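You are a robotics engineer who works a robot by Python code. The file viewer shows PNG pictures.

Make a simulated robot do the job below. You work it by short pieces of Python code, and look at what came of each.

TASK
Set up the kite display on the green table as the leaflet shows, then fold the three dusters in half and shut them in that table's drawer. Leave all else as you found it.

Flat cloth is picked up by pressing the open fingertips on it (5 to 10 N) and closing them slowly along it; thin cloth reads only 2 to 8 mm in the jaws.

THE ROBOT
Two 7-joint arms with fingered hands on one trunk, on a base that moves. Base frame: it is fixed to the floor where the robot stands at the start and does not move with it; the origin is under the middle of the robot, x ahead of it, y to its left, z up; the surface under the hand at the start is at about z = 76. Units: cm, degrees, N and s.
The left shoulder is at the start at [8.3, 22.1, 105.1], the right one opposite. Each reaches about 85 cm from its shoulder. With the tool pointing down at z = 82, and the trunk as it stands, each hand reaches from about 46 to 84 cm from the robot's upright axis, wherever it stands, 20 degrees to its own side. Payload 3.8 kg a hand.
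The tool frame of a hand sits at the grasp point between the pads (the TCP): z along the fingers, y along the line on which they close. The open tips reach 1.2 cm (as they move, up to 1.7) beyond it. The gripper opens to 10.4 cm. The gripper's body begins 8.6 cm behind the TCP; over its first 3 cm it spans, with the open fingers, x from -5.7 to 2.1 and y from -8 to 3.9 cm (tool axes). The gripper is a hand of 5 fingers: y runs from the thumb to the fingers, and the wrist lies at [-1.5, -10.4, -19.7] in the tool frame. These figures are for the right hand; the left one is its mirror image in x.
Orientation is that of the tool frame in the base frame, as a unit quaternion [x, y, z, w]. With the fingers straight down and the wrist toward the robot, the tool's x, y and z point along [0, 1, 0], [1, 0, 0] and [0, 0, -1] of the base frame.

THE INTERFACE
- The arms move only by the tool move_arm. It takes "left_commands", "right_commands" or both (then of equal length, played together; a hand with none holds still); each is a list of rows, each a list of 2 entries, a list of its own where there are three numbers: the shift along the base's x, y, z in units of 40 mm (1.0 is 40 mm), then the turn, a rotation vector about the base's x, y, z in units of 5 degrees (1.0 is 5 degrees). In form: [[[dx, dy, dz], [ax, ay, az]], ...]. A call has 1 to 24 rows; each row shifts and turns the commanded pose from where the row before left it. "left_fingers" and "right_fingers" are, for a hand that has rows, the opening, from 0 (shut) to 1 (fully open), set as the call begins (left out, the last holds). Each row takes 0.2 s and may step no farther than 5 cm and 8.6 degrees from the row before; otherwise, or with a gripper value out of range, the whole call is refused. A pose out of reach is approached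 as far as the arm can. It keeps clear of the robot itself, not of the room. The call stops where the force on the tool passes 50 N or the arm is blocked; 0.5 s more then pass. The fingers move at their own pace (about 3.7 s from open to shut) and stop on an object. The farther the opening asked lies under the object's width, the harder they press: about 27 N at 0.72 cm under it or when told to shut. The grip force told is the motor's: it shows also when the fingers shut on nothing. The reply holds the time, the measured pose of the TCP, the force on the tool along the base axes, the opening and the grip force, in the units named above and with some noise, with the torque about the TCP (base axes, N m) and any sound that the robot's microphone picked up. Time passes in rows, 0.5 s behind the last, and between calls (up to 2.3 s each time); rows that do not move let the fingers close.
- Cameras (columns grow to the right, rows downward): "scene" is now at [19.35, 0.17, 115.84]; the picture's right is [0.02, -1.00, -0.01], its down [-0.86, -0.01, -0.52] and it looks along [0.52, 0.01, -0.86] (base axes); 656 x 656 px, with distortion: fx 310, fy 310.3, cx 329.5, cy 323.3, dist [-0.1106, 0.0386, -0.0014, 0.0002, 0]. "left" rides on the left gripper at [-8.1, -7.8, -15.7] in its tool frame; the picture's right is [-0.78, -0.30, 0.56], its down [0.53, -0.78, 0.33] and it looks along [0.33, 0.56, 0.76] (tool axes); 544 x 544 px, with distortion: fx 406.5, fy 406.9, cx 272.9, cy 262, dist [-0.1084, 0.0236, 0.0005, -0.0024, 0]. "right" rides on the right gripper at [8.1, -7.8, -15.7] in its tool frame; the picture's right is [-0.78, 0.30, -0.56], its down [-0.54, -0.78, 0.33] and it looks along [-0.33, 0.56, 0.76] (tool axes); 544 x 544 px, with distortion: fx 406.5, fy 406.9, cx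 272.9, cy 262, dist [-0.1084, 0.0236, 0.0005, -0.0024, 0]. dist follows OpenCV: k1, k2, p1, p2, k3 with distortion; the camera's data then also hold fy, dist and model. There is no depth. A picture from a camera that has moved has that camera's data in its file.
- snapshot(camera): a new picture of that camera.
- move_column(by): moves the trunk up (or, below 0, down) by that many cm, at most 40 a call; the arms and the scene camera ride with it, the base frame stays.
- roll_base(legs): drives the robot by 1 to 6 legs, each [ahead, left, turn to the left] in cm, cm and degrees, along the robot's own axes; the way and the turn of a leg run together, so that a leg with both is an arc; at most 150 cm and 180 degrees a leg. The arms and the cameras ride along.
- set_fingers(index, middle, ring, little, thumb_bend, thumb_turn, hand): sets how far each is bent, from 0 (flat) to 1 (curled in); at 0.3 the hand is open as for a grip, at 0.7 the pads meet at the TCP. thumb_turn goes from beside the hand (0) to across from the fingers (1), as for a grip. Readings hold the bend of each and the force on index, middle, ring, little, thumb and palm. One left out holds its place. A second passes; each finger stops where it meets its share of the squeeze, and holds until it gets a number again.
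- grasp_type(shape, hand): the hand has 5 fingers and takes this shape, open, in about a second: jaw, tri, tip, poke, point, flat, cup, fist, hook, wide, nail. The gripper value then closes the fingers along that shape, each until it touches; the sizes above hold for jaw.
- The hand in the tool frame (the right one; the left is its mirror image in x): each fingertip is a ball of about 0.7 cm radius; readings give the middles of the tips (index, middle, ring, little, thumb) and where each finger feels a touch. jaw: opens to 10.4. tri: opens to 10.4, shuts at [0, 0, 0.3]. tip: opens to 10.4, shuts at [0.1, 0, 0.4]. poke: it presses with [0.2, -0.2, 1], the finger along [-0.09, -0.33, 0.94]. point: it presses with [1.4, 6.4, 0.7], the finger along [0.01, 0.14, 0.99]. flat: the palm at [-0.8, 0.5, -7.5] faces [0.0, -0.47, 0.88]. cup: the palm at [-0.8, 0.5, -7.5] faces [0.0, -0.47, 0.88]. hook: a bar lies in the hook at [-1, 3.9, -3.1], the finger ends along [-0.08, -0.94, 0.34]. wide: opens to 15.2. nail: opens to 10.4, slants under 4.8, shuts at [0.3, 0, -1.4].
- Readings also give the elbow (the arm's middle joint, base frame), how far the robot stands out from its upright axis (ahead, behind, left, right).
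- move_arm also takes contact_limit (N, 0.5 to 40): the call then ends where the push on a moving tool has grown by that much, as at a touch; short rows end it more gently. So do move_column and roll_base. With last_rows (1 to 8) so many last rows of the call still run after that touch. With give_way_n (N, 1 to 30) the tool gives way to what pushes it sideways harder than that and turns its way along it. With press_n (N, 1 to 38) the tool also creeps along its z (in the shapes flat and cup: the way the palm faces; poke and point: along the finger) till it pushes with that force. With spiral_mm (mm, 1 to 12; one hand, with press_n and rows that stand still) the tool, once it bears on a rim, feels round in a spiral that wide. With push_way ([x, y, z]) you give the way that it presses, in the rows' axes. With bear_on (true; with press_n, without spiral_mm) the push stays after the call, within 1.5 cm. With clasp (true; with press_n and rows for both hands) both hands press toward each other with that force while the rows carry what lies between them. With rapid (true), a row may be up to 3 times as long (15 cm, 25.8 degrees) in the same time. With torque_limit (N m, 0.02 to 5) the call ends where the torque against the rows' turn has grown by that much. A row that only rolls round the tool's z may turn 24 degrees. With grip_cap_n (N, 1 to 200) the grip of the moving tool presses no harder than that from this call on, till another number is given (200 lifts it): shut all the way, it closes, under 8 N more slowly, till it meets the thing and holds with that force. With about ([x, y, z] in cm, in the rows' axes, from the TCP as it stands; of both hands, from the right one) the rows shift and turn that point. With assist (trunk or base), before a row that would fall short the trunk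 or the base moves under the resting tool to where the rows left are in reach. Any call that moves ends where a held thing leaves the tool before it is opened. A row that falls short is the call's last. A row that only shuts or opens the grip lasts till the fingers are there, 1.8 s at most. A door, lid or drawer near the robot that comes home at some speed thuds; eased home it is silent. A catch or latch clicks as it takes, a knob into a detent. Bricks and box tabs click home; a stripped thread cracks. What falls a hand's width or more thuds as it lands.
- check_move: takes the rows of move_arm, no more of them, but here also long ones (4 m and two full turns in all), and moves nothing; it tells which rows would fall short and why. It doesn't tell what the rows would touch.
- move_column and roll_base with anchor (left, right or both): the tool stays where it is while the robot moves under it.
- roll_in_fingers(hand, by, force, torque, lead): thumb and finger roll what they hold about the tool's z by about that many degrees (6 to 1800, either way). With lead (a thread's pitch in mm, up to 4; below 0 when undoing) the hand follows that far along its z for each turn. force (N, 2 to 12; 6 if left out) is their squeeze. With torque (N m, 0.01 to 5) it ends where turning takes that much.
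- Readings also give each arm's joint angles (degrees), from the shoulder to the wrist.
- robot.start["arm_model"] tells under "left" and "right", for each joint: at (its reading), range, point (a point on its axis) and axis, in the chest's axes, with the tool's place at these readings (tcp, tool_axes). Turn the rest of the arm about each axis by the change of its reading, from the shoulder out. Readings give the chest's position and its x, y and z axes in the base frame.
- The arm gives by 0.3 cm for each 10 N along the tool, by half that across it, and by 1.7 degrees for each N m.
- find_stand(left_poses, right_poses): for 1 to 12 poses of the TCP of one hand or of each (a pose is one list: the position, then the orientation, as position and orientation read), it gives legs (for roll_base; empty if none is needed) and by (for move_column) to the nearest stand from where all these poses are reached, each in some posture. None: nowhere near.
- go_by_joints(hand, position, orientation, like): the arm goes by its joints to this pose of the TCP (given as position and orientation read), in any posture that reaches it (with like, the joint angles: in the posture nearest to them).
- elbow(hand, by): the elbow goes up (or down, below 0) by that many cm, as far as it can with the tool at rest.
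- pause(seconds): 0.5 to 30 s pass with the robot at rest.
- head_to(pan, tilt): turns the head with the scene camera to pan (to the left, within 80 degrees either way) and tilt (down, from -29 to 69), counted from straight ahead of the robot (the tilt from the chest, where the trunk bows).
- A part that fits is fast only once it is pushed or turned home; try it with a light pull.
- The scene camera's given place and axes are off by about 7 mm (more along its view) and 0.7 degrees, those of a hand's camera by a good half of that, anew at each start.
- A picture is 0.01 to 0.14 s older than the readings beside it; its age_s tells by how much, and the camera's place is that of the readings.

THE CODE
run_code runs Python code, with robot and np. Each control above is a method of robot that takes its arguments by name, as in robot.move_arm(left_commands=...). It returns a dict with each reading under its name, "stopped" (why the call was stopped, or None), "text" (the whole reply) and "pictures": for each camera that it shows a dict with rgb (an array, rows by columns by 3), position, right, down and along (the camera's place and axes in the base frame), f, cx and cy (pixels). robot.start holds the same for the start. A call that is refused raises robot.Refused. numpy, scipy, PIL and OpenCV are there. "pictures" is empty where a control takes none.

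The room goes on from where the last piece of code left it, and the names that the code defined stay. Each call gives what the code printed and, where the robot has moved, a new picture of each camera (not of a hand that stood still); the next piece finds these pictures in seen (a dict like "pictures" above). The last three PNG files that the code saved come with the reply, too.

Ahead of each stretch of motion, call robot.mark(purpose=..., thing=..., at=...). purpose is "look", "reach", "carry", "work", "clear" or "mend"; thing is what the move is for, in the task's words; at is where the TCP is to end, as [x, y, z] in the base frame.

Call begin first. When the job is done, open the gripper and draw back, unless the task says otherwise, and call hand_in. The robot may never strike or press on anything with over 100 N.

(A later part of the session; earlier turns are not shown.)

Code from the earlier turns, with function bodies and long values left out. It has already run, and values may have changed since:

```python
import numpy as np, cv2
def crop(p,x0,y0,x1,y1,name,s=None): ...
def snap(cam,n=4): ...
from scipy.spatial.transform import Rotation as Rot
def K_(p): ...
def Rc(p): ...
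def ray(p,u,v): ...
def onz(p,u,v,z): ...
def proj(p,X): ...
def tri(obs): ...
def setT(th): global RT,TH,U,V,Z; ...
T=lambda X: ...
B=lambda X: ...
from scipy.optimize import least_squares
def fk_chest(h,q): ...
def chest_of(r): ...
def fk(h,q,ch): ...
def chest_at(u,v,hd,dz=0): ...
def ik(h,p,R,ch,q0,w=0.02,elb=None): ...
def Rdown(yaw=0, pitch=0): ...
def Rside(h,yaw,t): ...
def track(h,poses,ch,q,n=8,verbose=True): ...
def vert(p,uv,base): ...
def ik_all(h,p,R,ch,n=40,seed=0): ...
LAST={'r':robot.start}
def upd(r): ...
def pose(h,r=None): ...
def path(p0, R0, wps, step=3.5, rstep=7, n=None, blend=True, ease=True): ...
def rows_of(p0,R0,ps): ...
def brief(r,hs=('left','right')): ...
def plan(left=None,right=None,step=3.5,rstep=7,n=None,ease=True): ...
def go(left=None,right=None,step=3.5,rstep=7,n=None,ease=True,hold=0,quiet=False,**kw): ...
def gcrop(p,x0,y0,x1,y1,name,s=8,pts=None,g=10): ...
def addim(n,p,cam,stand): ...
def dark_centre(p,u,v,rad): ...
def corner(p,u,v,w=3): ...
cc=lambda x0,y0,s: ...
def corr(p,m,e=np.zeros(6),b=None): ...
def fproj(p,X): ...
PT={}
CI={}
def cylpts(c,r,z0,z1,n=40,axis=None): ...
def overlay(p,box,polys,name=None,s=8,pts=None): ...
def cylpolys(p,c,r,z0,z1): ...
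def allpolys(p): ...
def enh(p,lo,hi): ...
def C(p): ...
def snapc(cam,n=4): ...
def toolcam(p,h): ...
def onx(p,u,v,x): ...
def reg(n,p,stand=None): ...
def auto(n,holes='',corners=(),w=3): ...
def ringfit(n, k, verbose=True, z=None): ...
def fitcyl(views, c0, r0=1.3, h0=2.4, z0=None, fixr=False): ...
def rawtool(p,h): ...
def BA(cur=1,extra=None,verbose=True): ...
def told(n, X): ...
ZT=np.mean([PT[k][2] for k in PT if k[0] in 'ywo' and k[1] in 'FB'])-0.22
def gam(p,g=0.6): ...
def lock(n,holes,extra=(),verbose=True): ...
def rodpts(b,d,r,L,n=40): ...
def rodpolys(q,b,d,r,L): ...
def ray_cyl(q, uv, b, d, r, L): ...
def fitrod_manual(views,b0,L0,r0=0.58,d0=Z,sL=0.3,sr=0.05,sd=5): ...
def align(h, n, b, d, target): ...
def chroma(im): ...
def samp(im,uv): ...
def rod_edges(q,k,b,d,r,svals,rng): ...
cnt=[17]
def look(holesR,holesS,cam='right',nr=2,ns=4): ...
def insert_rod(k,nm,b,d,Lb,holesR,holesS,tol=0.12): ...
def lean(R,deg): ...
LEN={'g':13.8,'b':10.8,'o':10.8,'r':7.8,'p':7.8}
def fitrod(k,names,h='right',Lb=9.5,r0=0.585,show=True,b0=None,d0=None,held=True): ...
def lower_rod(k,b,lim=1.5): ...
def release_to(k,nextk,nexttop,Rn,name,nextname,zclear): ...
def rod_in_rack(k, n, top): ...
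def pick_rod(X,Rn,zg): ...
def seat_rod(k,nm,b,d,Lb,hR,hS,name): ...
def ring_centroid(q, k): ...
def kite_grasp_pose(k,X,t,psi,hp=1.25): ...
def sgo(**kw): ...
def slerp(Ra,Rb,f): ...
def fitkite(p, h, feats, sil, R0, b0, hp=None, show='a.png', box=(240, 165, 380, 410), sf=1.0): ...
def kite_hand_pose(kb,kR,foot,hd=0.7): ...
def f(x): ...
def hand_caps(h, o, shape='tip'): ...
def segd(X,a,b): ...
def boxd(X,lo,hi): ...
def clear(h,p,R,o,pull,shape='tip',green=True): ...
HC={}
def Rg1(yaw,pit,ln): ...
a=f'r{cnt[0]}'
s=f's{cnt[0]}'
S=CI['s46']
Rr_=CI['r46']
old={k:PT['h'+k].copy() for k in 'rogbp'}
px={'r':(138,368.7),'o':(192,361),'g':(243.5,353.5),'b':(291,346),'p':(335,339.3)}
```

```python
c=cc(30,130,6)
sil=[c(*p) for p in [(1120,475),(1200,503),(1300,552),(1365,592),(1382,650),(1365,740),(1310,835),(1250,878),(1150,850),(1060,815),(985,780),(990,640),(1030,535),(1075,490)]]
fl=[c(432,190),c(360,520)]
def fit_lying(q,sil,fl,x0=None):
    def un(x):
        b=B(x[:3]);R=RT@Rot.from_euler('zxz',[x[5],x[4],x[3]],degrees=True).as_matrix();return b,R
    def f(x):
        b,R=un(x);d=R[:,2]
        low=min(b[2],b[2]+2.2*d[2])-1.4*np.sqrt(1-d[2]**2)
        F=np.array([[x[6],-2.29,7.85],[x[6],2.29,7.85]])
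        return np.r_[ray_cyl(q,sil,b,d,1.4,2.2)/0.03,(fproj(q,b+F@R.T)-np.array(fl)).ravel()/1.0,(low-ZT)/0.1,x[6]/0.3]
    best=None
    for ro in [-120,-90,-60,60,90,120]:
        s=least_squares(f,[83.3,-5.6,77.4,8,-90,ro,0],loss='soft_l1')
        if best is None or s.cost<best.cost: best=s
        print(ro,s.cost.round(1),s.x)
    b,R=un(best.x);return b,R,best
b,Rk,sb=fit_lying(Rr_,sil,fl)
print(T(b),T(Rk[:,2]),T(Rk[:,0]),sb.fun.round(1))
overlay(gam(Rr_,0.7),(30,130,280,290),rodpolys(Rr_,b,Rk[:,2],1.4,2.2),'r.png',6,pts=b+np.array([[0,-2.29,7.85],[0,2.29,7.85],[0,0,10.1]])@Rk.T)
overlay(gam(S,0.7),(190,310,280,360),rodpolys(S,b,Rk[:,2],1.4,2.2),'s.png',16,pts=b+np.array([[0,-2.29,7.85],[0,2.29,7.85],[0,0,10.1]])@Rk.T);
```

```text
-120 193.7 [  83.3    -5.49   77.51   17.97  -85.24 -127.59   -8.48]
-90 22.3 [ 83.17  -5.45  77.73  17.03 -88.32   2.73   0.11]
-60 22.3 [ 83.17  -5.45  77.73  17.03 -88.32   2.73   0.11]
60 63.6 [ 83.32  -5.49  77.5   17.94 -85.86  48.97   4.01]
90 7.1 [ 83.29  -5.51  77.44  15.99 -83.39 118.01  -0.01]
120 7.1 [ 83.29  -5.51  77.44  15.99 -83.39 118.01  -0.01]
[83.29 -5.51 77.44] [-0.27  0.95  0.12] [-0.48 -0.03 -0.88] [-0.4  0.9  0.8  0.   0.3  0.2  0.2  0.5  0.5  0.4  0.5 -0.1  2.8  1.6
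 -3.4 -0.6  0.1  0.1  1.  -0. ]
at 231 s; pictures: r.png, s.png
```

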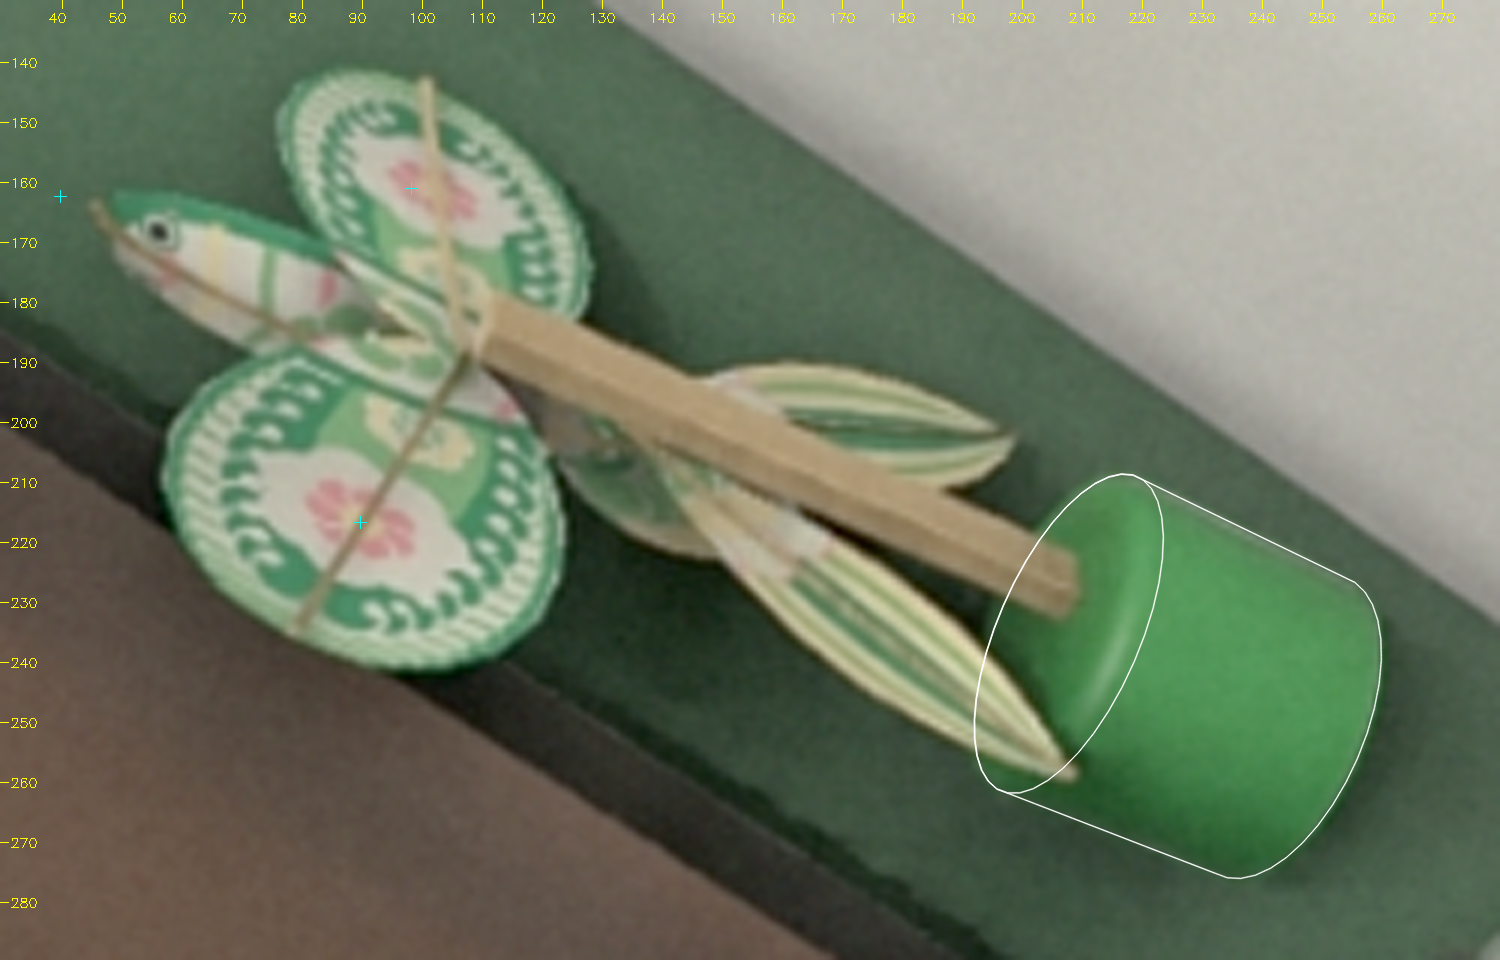

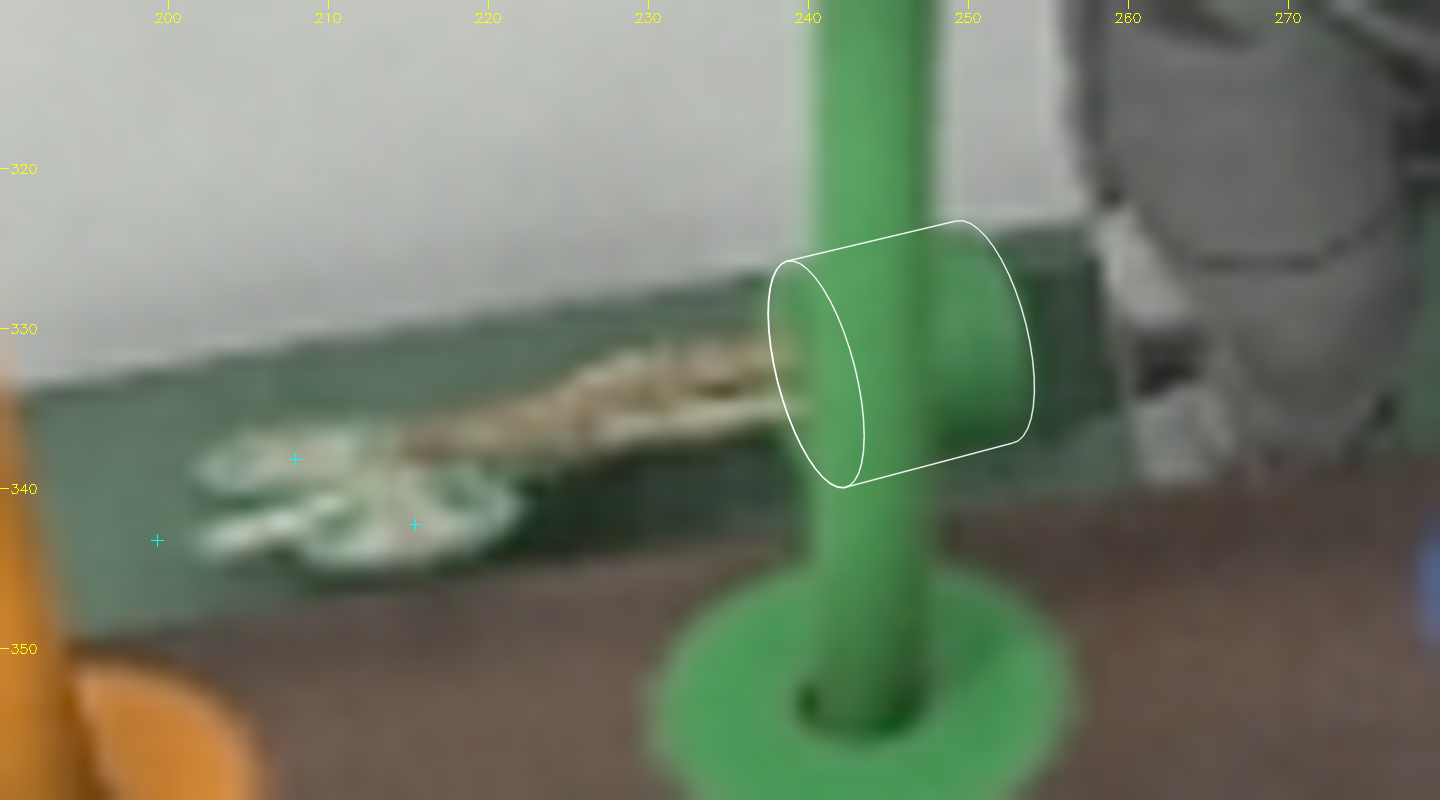

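```python
p,R=pose('right')
r=sgo(right=[(p-U*1.6,R)],n=6,contact_limit=12)
cnt[0]+=1
a=f'r{cnt[0]}';s=f's{cnt[0]}'
reg(a,snapc('right',3));reg(s,snapc('scene',6))
print(a,s,r['right_fingertips'])
gcrop(CI[s],100,280,420,420,'s.png',s=5,g=20,pts=fproj(CI[s],np.array([PT['h'+k] for k in 'rogbp'])))
gcrop(CI[a],0,60,544,544,'r.png',s=2,g=20,pts=fproj(CI[a],np.array([PT['h'+k] for k in 'gbp'])));
```

```text
t 232.5 stopped: None
  * right_touch [None, None, None, None, [-0.02, -0.17, -0.33]]
  * right joints allow a turn about the tool's z of [150.0, -150.0]
  right T [77.27 -8.3  78.6 ] F(T) [9.01 0.21 3.7 ] M [-0.01, 0.02, 0.0] w 0.64 g 6.1 ff [0.0, 0.1, 0.1, 0.0, 13.5, 0.0] 
     q [69.7, 43.3, -59.3, 105.1, 36.0, -79.2, 56.3] elb [ 46.11 -35.13  93.31]
r47 s47 [[0.73, 0.44, 0.47], [-0.93, -0.12, -5.88], [-2.47, -0.38, -6.62], [-3.74, -0.51, -7.12], [-0.2, 0.25, -0.71]]
at 235 s; pictures: scene, right, s.png, r.png
```

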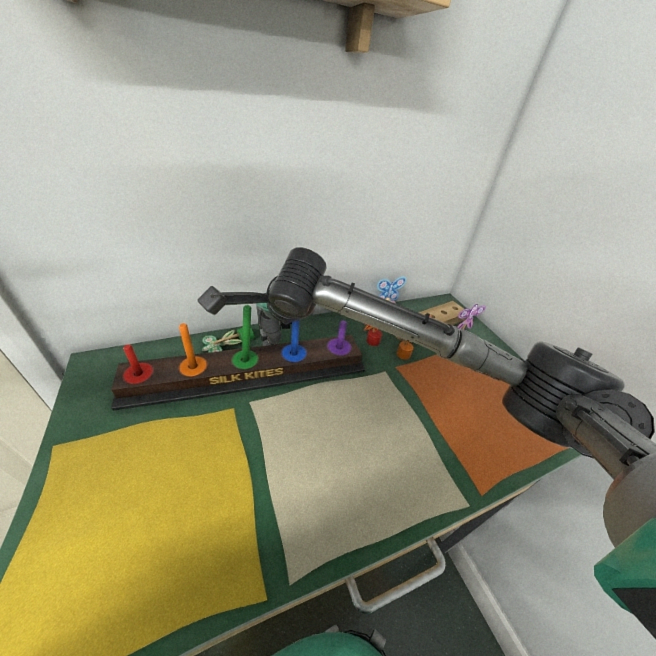

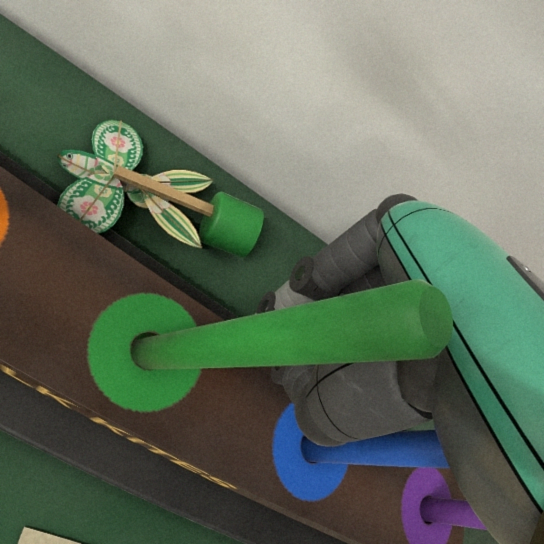

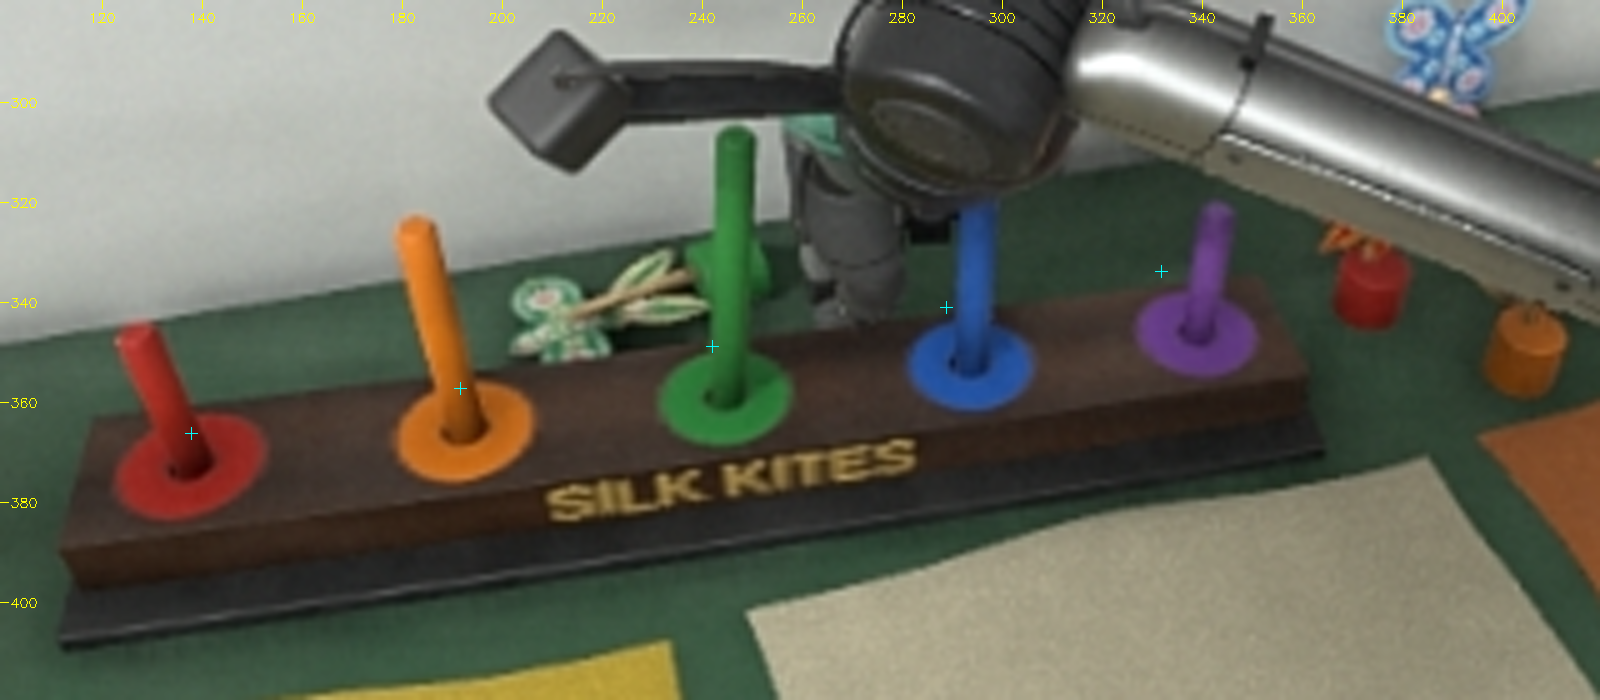

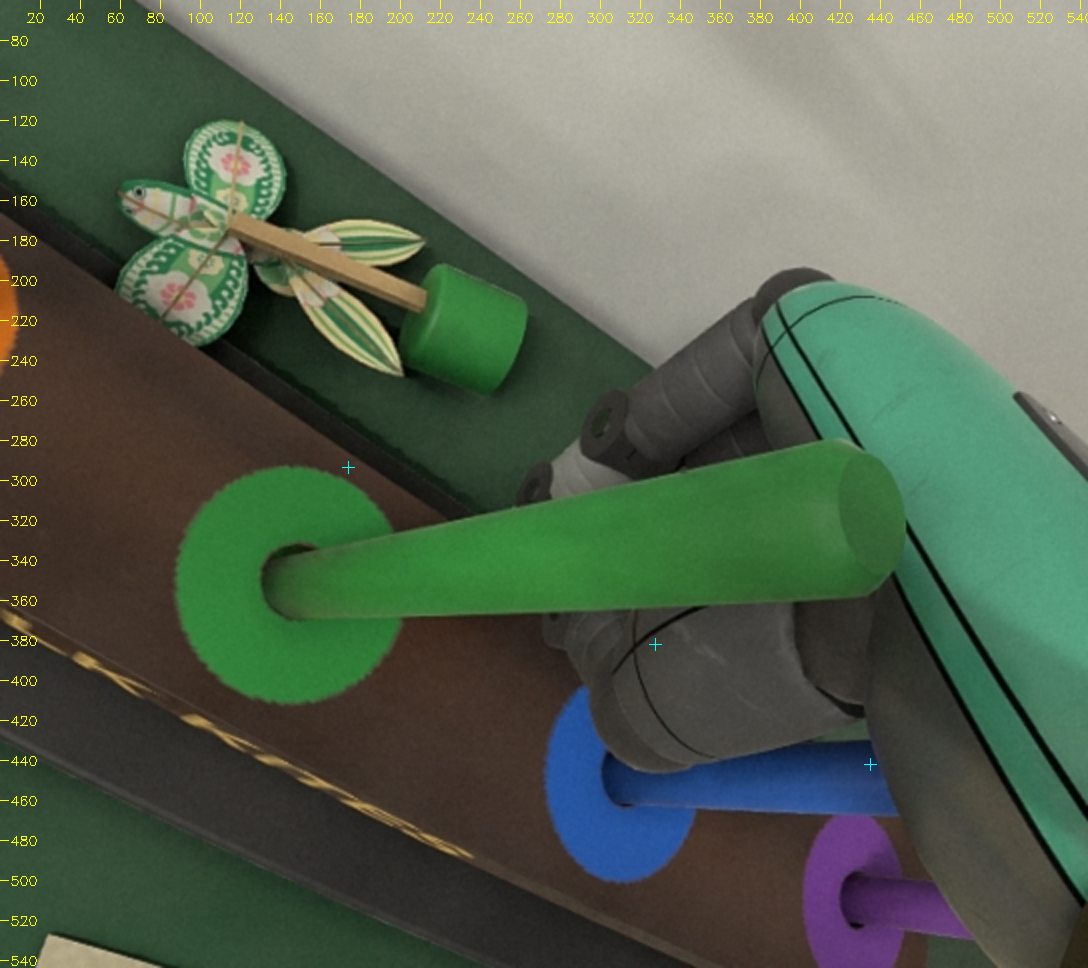

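```python
S=CI['s47'];Rr_=CI['r47']
px={'r':(137.5,372.5),'o':(192.5,365.3),'g':(244.7,359),'b':(293.5,352.3),'p':(338.7,345.8)}
for k in 'rogbp':
    PT['h'+k]=onz(S,*px[k],79.05)
for it in range(2):
  for k in 'rogbp':
    X,rr,n_=ring_centroid(S,k);PT['h'+k]=X
    if it: print(k,T(X),T(X-old[k]),round(rr,2),n_)
for k in 'gbp':
    o=ringfit(Rr_,k)
    if o: print('hand',k,T(o[0]))
gcrop(gam(Rr_,0.7),40,105,290,265,'r.png',s=6,g=10);
```

```text
r [75.36 13.84 79.05] [-1.41 -0.12 -0.  ] 2.22 67
o [74.86  5.37 79.05] [-1.95 -0.1  -0.  ] 2.23 66
g [74.36 -3.1  79.05] [-2.48 -0.1  -0.  ] 2.22 67
b [ 73.86 -11.56  79.05] [-3.01 -0.08 -0.  ] 2.2 63
p [ 73.37 -20.02  79.05] [-3.53 -0.08 -0.  ] 2.22 65
ring g 63 r 2.169 off [-0.02 -0.02  0.  ] rms 0.009
hand g [74.34 -3.12 79.05]
ring b 44 r 2.148 off [-0.06  0.01  0.  ] rms 0.009
hand b [ 73.8  -11.55  79.05]
ring p 27 r 2.122 off [-0.04  0.08  0.  ] rms 0.007
hand p [ 73.33 -19.94  79.05]
at 235 s; pictures: r.png
```

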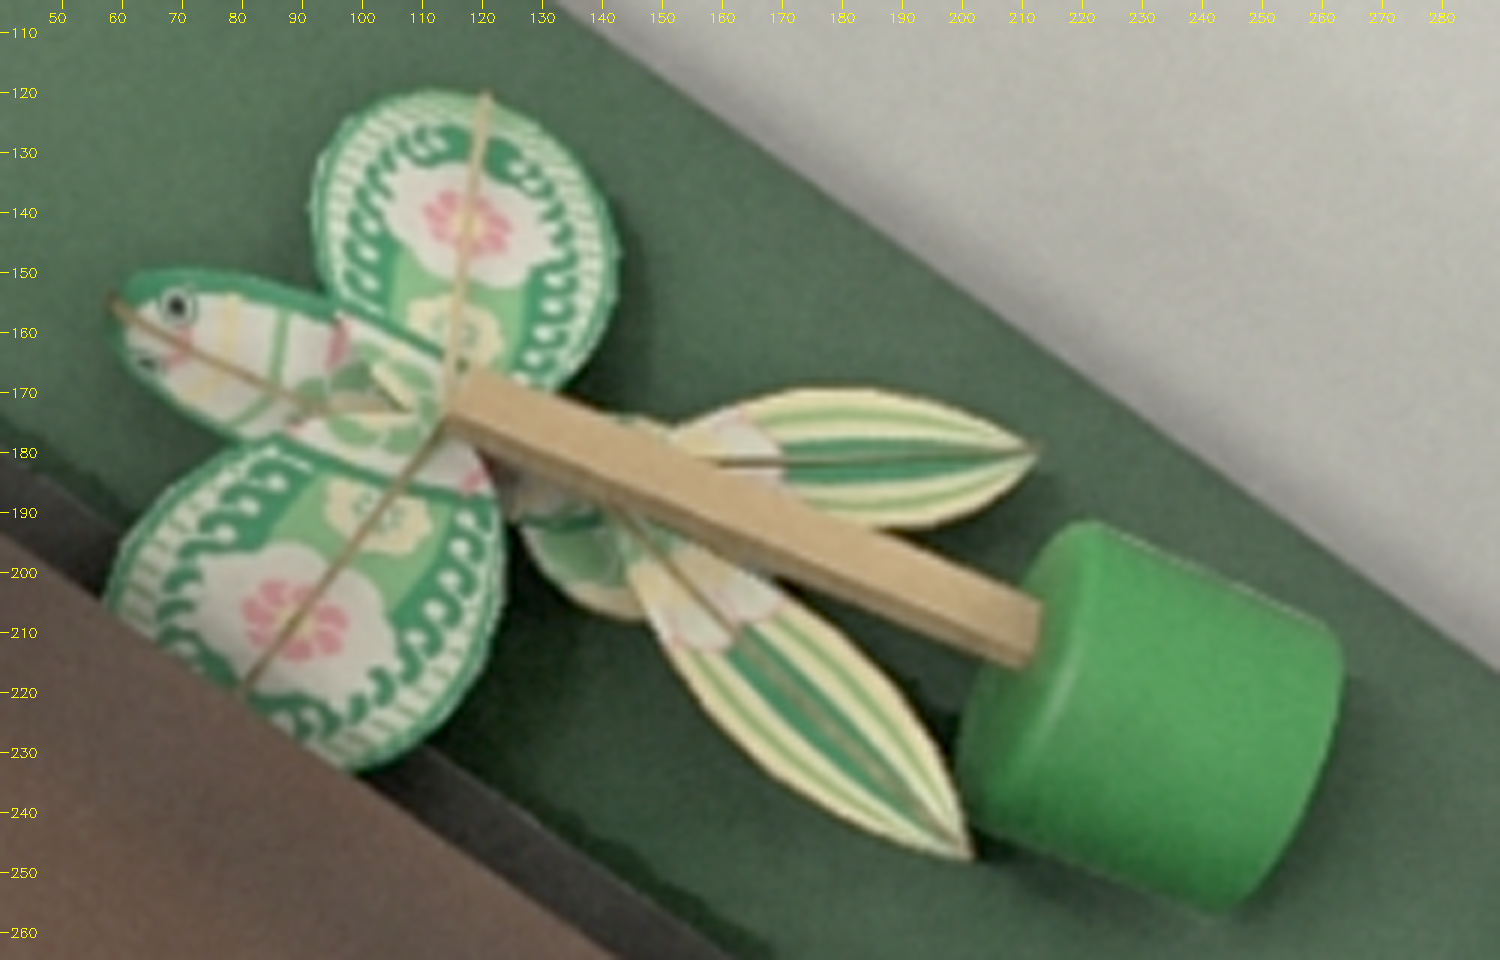

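```python
c=cc(40,105,6)
sil=[c(*p) for p in [(1090,521),(1170,550),(1260,590),(1325,622),(1343,680),(1325,770),(1275,865),(1220,912),(1130,885),(1050,855),(965,800),(957,750),(1040,565)]]
fl=[c(468,225),c(296,620)]
b,Rk,sb=fit_lying(Rr_,sil,fl)
print(T(b),T(Rk[:,2]),T(Rk[:,0]),sb.fun.round(1))
F=b+np.array([[0,-2.29,7.85],[0,2.29,7.85],[0,0,10.1]])@Rk.T
overlay(gam(Rr_,0.7),(40,105,290,265),rodpolys(Rr_,b,Rk[:,2],1.4,2.2),'r.png',6,pts=F)
overlay(gam(S,0.7),(190,310,280,360),rodpolys(S,b,Rk[:,2],1.4,2.2),'s.png',16,pts=F);
GK=(b,Rk)
print(T(F))
```

```text
-120 3.7 [ 82.96  -5.45  77.38  15.72 -89.5   11.38  -0.23]
-90 3.7 [ 82.96  -5.45  77.38  15.72 -89.5   11.38  -0.23]
-60 3.7 [ 82.96  -5.45  77.38  15.72 -89.5   11.38  -0.23]
60 27.5 [ 82.85  -5.44  77.5   13.35 -91.84  55.21   4.3 ]
90 6.3 [ 82.89  -5.45  77.42  13.55 -89.68 100.98   0.18]
120 6.3 [ 82.89  -5.45  77.42  13.55 -89.68 100.98   0.18]
[82.96 -5.45 77.38] [-0.27  0.96  0.01] [ 0.94  0.27 -0.2 ] [ 0.4  0.9  0.7  0.1  0.2 -0.1 -0.3  0.8  0.7  0.4 -0.1  2.4 -0.2 -0.1
 -0.1 -1.  -0.3  0.2 -0.8]
[[81.27  2.21 79.69]
 [80.39  2.01 75.2 ]
 [80.22  4.28 77.46]]
at 235 s; pictures: r.png, s.png
```

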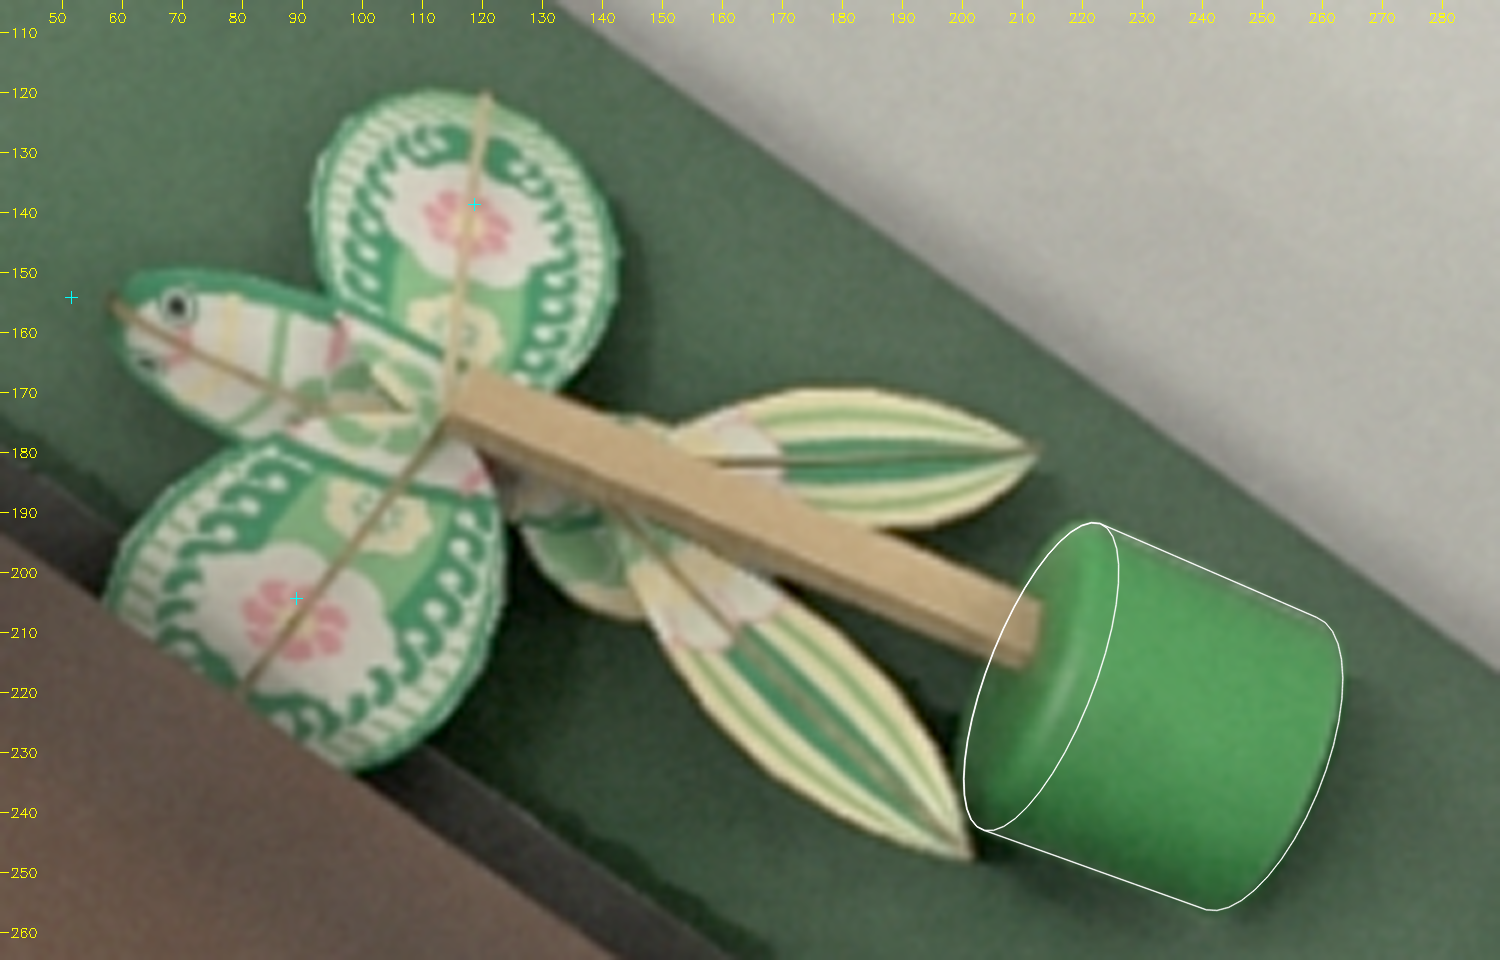

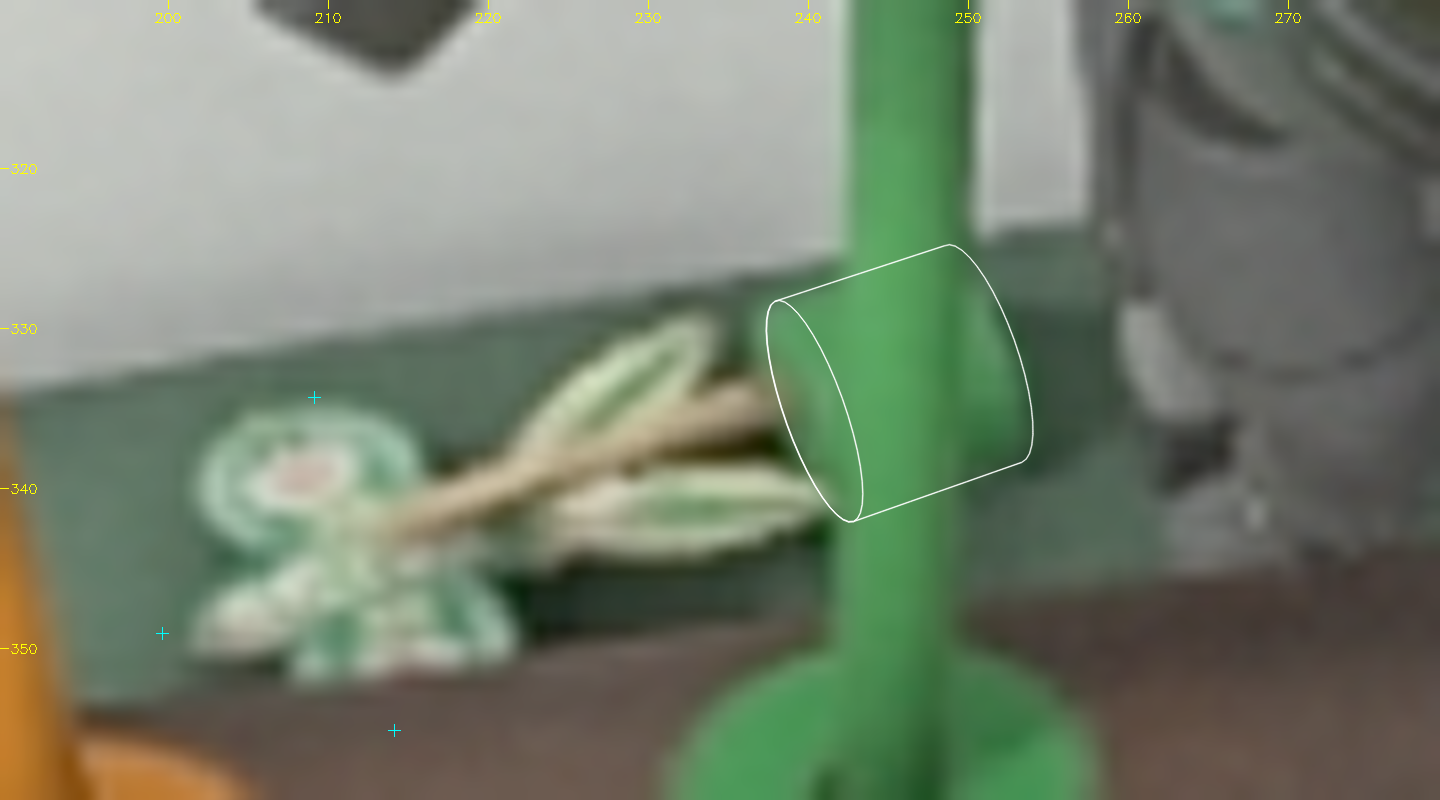

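```python
def standR():
    a=T(PT['hr'])-T(PT['hp']);return np.degrees(np.arctan2(-a[0],a[1]))
print('stand heading',standR())
S=CI['s47']
# rod tops from the scene + hand pictures
TOP={k:PT['h'+k]+Z*(LEN[k]-2.2) for k in 'rogbp'}
gt,res=tri([(S,246.6,306.8),(Rr_,436,314)]);print('green top',T(gt),res,T(TOP['g']))
gt2=onz(Rr_,436,314,90.62);print(T(gt2))
def clear2(h,p,R,o,shape='tip',tops=None):
    P,Rr=HC[(h,o,shape)] if (h,o,shape) in HC else HC.setdefault((h,o,shape),hand_caps(h,o,shape))
    X=T(p+P@R.T);D={}
    D['wall']=(86.7-0.024*(X[:,1]+1)-X[:,0]-Rr).min();D['table']=(X[:,2]-ZT-Rr).min()
    a=np.radians(standR());c0=T(PT['hg']);Xs=(X-[c0[0],c0[1],0])@Rot.from_euler('z',a).as_matrix()
    D['stand']=min((boxd(Xs,[-2.75,-20.3,75],[2.75,20.3,79.05])-Rr).min(),(boxd(Xs,[-4.45,-21,75],[4.45,21,76.55])-Rr).min())
    for k in 'rogbp':
        D[k]=(segd(X,T(PT['h'+k]),T(TOP[k])-[0,0,.3])-Rr-0.585).min()
    return D
TOP['g']=gt2
bk=B([82.89,-5.45,77.38]);ak=RT@np.array([-np.sin(np.radians(13.8)),np.cos(np.radians(13.8)),0]);mid=bk+ak*1.1
print(T(mid))
def Rsock(pit,ln,yaw=13.8):
    # pitch about the socket's axis, lean about the closing line
    return Rdown(yaw,pit)@Rot.from_euler('y',ln,degrees=True).as_matrix()
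print(T(Rsock(0,20)[:,2]))
for pit in [0,5,10,15,20,25,30]:
    row=[]
    for ln in [20,10,0,-10,-20,-30,-40,-45]:
        R=Rsock(pit,ln);p=mid-R@np.array([0.1,0,0.35])
        D=clear2('right',p,R,2.8);k=min(D,key=D.get);D2={a:b for a,b in D.items() if a!='table'};k=min(D2,key=D2.get)
        row.append(f"{ln}:{k}{D2[k]:.1f}/{D['table']:.1f}")
    print(pit,' '.join(row))
```

```text
stand heading -3.361125421764873
green top [73.08 -4.03 90.83] [0.03 0.03] [74.36 -3.1  90.65]
[73.33 -4.34 90.62]
[82.63 -4.38 77.38]
[-0.08  0.33 -0.94]
0 20:wall-1.1/0.6 10:wall-0.8/0.6 0:wall-0.5/0.6 -10:g-0.8/0.6 -20:g-1.0/0.7 -30:g0.3/0.7 -40:o-0.4/0.7 -45:o-1.6/0.7
5 20:wall-0.5/0.3 10:wall-0.1/0.4 0:g-0.1/0.4 -10:g-2.0/0.4 -20:g-2.2/0.4 -30:g-0.3/0.4 -40:o-0.3/0.4 -45:o-1.4/0.4
10 20:b-1.2/0.1 10:b-0.9/0.1 0:g-0.5/0.1 -10:g-3.0/0.2 -20:g-3.0/0.2 -30:g-0.7/0.2 -40:o0.1/0.2 -45:o-0.8/0.2
15 20:b-2.1/-0.1 10:b-2.0/-0.1 0:g-0.4/-0.1 -10:g-2.9/-0.1 -20:g-2.9/-0.1 -30:g-0.8/-0.1 -40:stand-0.2/-0.0 -45:stand-0.4/-0.0
20 20:b-2.7/-0.4 10:b-2.8/-0.3 0:b-0.6/-0.3 -10:g-2.0/-0.3 -20:g-2.2/-0.3 -30:g-1.9/-0.3 -40:stand-0.6/-0.3 -45:stand-0.7/-0.3
25 20:b-2.4/-0.6 10:b-2.8/-0.6 0:b-0.9/-0.6 -10:g-1.7/-0.5 -20:g-1.7/-0.5 -30:g-1.5/-0.5 -40:stand-0.8/-0.5 -45:stand-1.1/-0.5
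30 20:b-1.9/-0.8 10:b-2.0/-0.8 0:b-1.4/-0.8 -10:g-1.3/-0.8 -20:g-1.4/-0.8 -30:g-1.3/-0.7 -40:stand-1.3/-0.7 -45:stand-1.4/-0.7
at 235 s; pictures: none, as the robot has not moved
```

```python
p,R=pose('right');print({k:round(v,1) for k,v in clear2('right',p,R,0.75).items()})
res=[]
for yaw in [4,8,11,13.8,17,20,25]:
  for pit in [0,3,6,9,12]:
    for ln in [25,20,15,12,9,6,3,0,-3,-25,-30,-35,-40]:
        R=Rsock(pit,ln,yaw);p=mid-R@np.array([0.1,0,0.35])
        D=clear2('right',p,R,2.7);res.append((min(D.values()),yaw,pit,ln,{k:round(v,1) for k,v in D.items() if v<1.5}))
res.sort(key=lambda x:-x[0])
for x in res[:25]: print(round(x[0],2),*x[1:])
```

```text
{'wall': np.float64(5.9), 'table': np.float64(1.5), 'stand': np.float64(-1.1), 'r': np.float64(15.5), 'o': np.float64(8.2), 'g': np.float64(1.1), 'b': np.float64(0.1), 'p': np.float64(7.0)}
0.68 17 0 -35 {'wall': np.float64(0.7), 'table': np.float64(0.7), 'stand': np.float64(0.8), 'o': np.float64(1.2), 'g': np.float64(0.7)}
0.59 13.8 0 -35 {'wall': np.float64(0.6), 'table': np.float64(0.7), 'stand': np.float64(0.8), 'o': np.float64(0.9), 'g': np.float64(1.2)}
0.54 20 3 -40 {'wall': np.float64(0.9), 'table': np.float64(0.5), 'stand': np.float64(0.6), 'o': np.float64(0.6), 'g': np.float64(0.9)}
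0.53 13.8 3 -35 {'wall': np.float64(0.7), 'table': np.float64(0.5), 'stand': np.float64(0.7), 'o': np.float64(0.9), 'g': np.float64(0.9)}
0.49 11 3 -35 {'wall': np.float64(0.6), 'table': np.float64(0.5), 'stand': np.float64(0.7), 'o': np.float64(0.5), 'g': np.float64(1.3)}
0.44 20 0 -40 {'wall': np.float64(0.8), 'table': np.float64(0.7), 'stand': np.float64(0.8), 'o': np.float64(0.4), 'g': np.float64(1.1)}
0.44 11 0 -35 {'wall': np.float64(0.4), 'table': np.float64(0.7), 'stand': np.float64(0.7), 'o': np.float64(0.6)}
0.42 8 3 -30 {'wall': np.float64(0.4), 'table': np.float64(0.5), 'stand': np.float64(0.6), 'o': np.float64(1.4), 'g': np.float64(0.8)}
0.39 11 6 -35 {'wall': np.float64(0.7), 'table': np.float64(0.4), 'stand': np.float64(0.6), 'o': np.float64(0.5), 'g': np.float64(1.1)}
0.39 13.8 6 -35 {'wall': np.float64(0.8), 'table': np.float64(0.4), 'stand': np.float64(0.6), 'o': np.float64(0.9), 'g': np.float64(0.6)}
0.39 11 0 -30 {'wall': np.float64(0.4), 'table': np.float64(0.7), 'stand': np.float64(0.7), 'g': np.float64(0.7)}
0.39 4 6 -30 {'wall': np.float64(0.4), 'table': np.float64(0.4), 'stand': np.float64(0.5), 'o': np.float64(0.8), 'g': np.float64(1.1)}
0.39 8 6 -30 {'wall': np.float64(0.6), 'table': np.float64(0.4), 'stand': np.float64(0.6), 'o': np.float64(1.3), 'g': np.float64(0.5)}
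0.38 17 3 -35 {'wall': np.float64(0.8), 'table': np.float64(0.5), 'stand': np.float64(0.7), 'o': np.float64(1.3), 'g': np.float64(0.4)}
0.37 20 6 -40 {'wall': np.float64(0.9), 'table': np.float64(0.4), 'stand': np.float64(0.4), 'o': np.float64(0.9), 'g': np.float64(0.7)}
0.34 25 0 -40 {'wall': np.float64(0.9), 'table': np.float64(0.7), 'stand': np.float64(0.8), 'o': np.float64(1.2), 'g': np.float64(0.3)}
0.34 11 3 -30 {'wall': np.float64(0.6), 'table': np.float64(0.5), 'stand': np.float64(0.7), 'g': np.float64(0.3)}
0.33 8 6 6 {'wall': np.float64(0.4), 'table': np.float64(0.3), 'stand': np.float64(0.5), 'g': np.float64(0.4), 'b': np.float64(0.7)}
0.33 11 6 6 {'wall': np.float64(0.4), 'table': np.float64(0.3), 'stand': np.float64(0.6), 'g': np.float64(0.8), 'b': np.float64(0.6)}
0.33 13.8 0 -30 {'wall': np.float64(0.5), 'table': np.float64(0.7), 'stand': np.float64(0.8), 'g': np.float64(0.3)}
0.33 4 6 9 {'wall': np.float64(0.4), 'table': np.float64(0.3), 'stand': np.float64(0.5), 'g': np.float64(0.5), 'b': np.float64(0.4)}
0.32 17 6 -40 {'wall': np.float64(0.8), 'table': np.float64(0.4), 'stand': np.float64(0.4), 'o': np.float64(0.3), 'g': np.float64(1.1)}
0.28 8 0 -35 {'wall': np.float64(0.3), 'table': np.float64(0.7), 'stand': np.float64(0.7), 'o': np.float64(0.3)}
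0.28 13.8 6 3 {'wall': np.float64(0.3), 'table': np.float64(0.3), 'stand': np.float64(0.6), 'g': np.float64(0.5), 'b': np.float64(0.9)}
0.26 20 0 -35 {'wall': np.float64(0.8), 'table': np.float64(0.7), 'stand': np.float64(0.8), 'g': np.float64(0.3)}
at 235 s; pictures: none, as the robot has not moved
```

```python
im=Rr_['rgb'].astype(float)
for u in [10,60,110,160,210,260,300]:
    col=im[:,u].sum(1);v=np.argmax(col<330);
    f=(col[v-1]-330)/(col[v-1]-col[v]);print(u,v,T(onz(Rr_,u,v-1+f,ZT)))
gcrop(gam(Rr_,0.7),150,80,400,280,'r.png',s=5,g=10);
```

```text
10 20 [86.7  10.77 75.95]
60 52 [86.86  7.93 75.95]
110 88 [86.87  4.84 75.95]
160 124 [86.89  1.59 75.95]
210 159 [86.95 -1.86 75.95]
260 195 [86.99 -5.61 75.95]
300 223 [87.07 -8.88 75.95]
at 235 s; pictures: r.png
```

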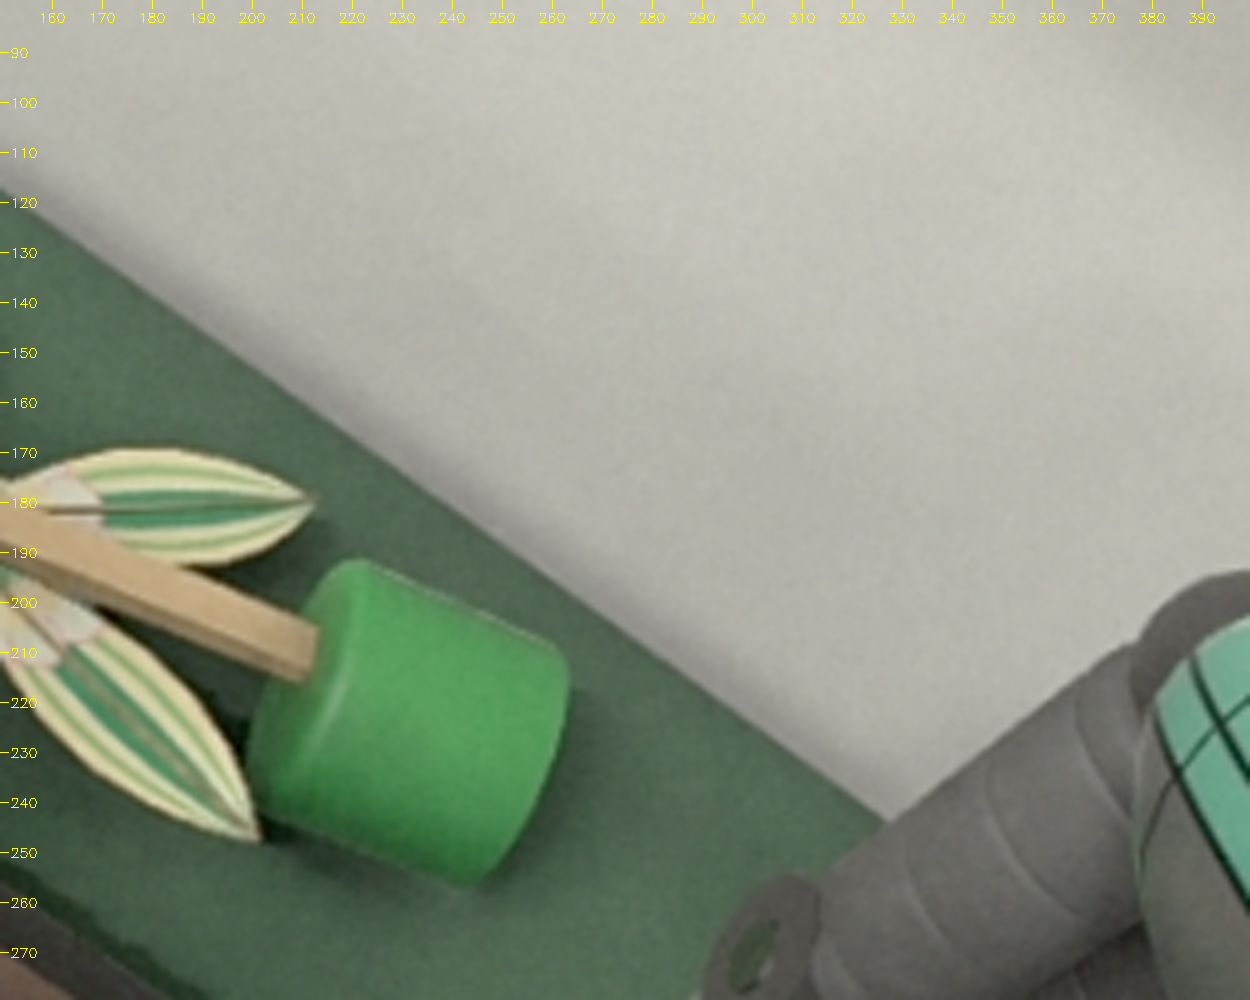

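```python
Rg=Rsock(6,5,12);pg=mid-Rg@np.array([0.1,0,0.35]);print(T(pg))
p0,R0=pose('right')
W=[(B([80.6,-7.0,80.8]),slerp(R0,Rg,0.35)),(pg+Z*3.2,Rg)]
P=path(p0,R0,W+[(pg,Rg),(pg+Z*16,Rg)],1.0,3,None,ease=False)
for i,(p,R) in enumerate(P):
    o=min(2.8,0.75+0.35*(i+1));o=round(o,2)
    D=clear2('right',p,R,o);print(T(p),o,{k:round(float(v),1) for k,v in D.items() if v<2})
print(robot.check_move(**plan(right=W+[(pg,Rg),(pg+Z*16,Rg)]))['text'])
```

```text
[82.62 -4.52 77.72]
[78.05 -7.99 79.12] 1.1 {'table': 2.0, 'stand': -0.7, 'g': 1.0, 'b': 0.9}
[78.83 -7.69 79.63] 1.45 {'stand': -0.2, 'g': 1.2, 'b': 1.7}
[79.61 -7.38 80.15] 1.8 {'stand': 0.4, 'g': 1.5}
[80.4  -7.08 80.66] 2.15 {'stand': 1.0, 'g': 2.0}
[81.06 -6.44 80.83] 2.5 {'wall': 1.9, 'stand': 1.3}
[81.68 -5.67 80.86] 2.8 {'wall': 1.2, 'stand': 1.5}
[82.3  -4.91 80.9 ] 2.8 {'wall': 0.7}
[82.62 -4.52 80.44] 2.8 {'wall': 0.3, 'g': 1.8}
[82.62 -4.52 79.45] 2.8 {'wall': 0.3, 'stand': 1.8, 'g': 1.3}
[82.62 -4.52 78.47] 2.8 {'wall': 0.3, 'table': 1.1, 'stand': 1.0, 'g': 0.9, 'b': 1.3}
[82.62 -4.52 77.95] 2.8 {'wall': 0.3, 'table': 0.6, 'stand': 0.6, 'g': 0.8, 'b': 0.9}
[82.62 -4.52 78.94] 2.8 {'wall': 0.3, 'table': 1.5, 'stand': 1.3, 'g': 1.1, 'b': 1.7}
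[82.62 -4.52 79.92] 2.8 {'wall': 0.3, 'g': 1.5}
[82.62 -4.52 80.91] 2.8 {'wall': 0.3}
[82.62 -4.52 81.89] 2.8 {'wall': 0.3}
[82.62 -4.52 82.88] 2.8 {'wall': 0.3}
[82.62 -4.52 83.87] 2.8 {'wall': 0.3}
[82.62 -4.52 84.85] 2.8 {'wall': 0.3}
[82.62 -4.52 85.84] 2.8 {'wall': 0.3}
[82.62 -4.52 86.82] 2.8 {'wall': 0.3}
[82.62 -4.52 87.81] 2.8 {'wall': 0.3}
[82.62 -4.52 88.79] 2.8 {'wall': 0.3}
[82.62 -4.52 89.78] 2.8 {'wall': 0.3}
[82.62 -4.52 90.76] 2.8 {'wall': 0.3}
[82.62 -4.52 91.75] 2.8 {'wall': 0.3}
[82.62 -4.52 92.73] 2.8 {'wall': 0.3}
[82.62 -4.52 93.72] 2.8 {'wall': 0.3}
every row is in reach
right fingertips at the last pose, as now bent (base frame): [[78.2, 26.9, 93.0], [78.3, 24.4, 99.2], [79.0, 22.9, 99.7], [79.5, 21.8, 100.1], [78.5, 25.9, 94.1]]
at 235 s; pictures: scene
```

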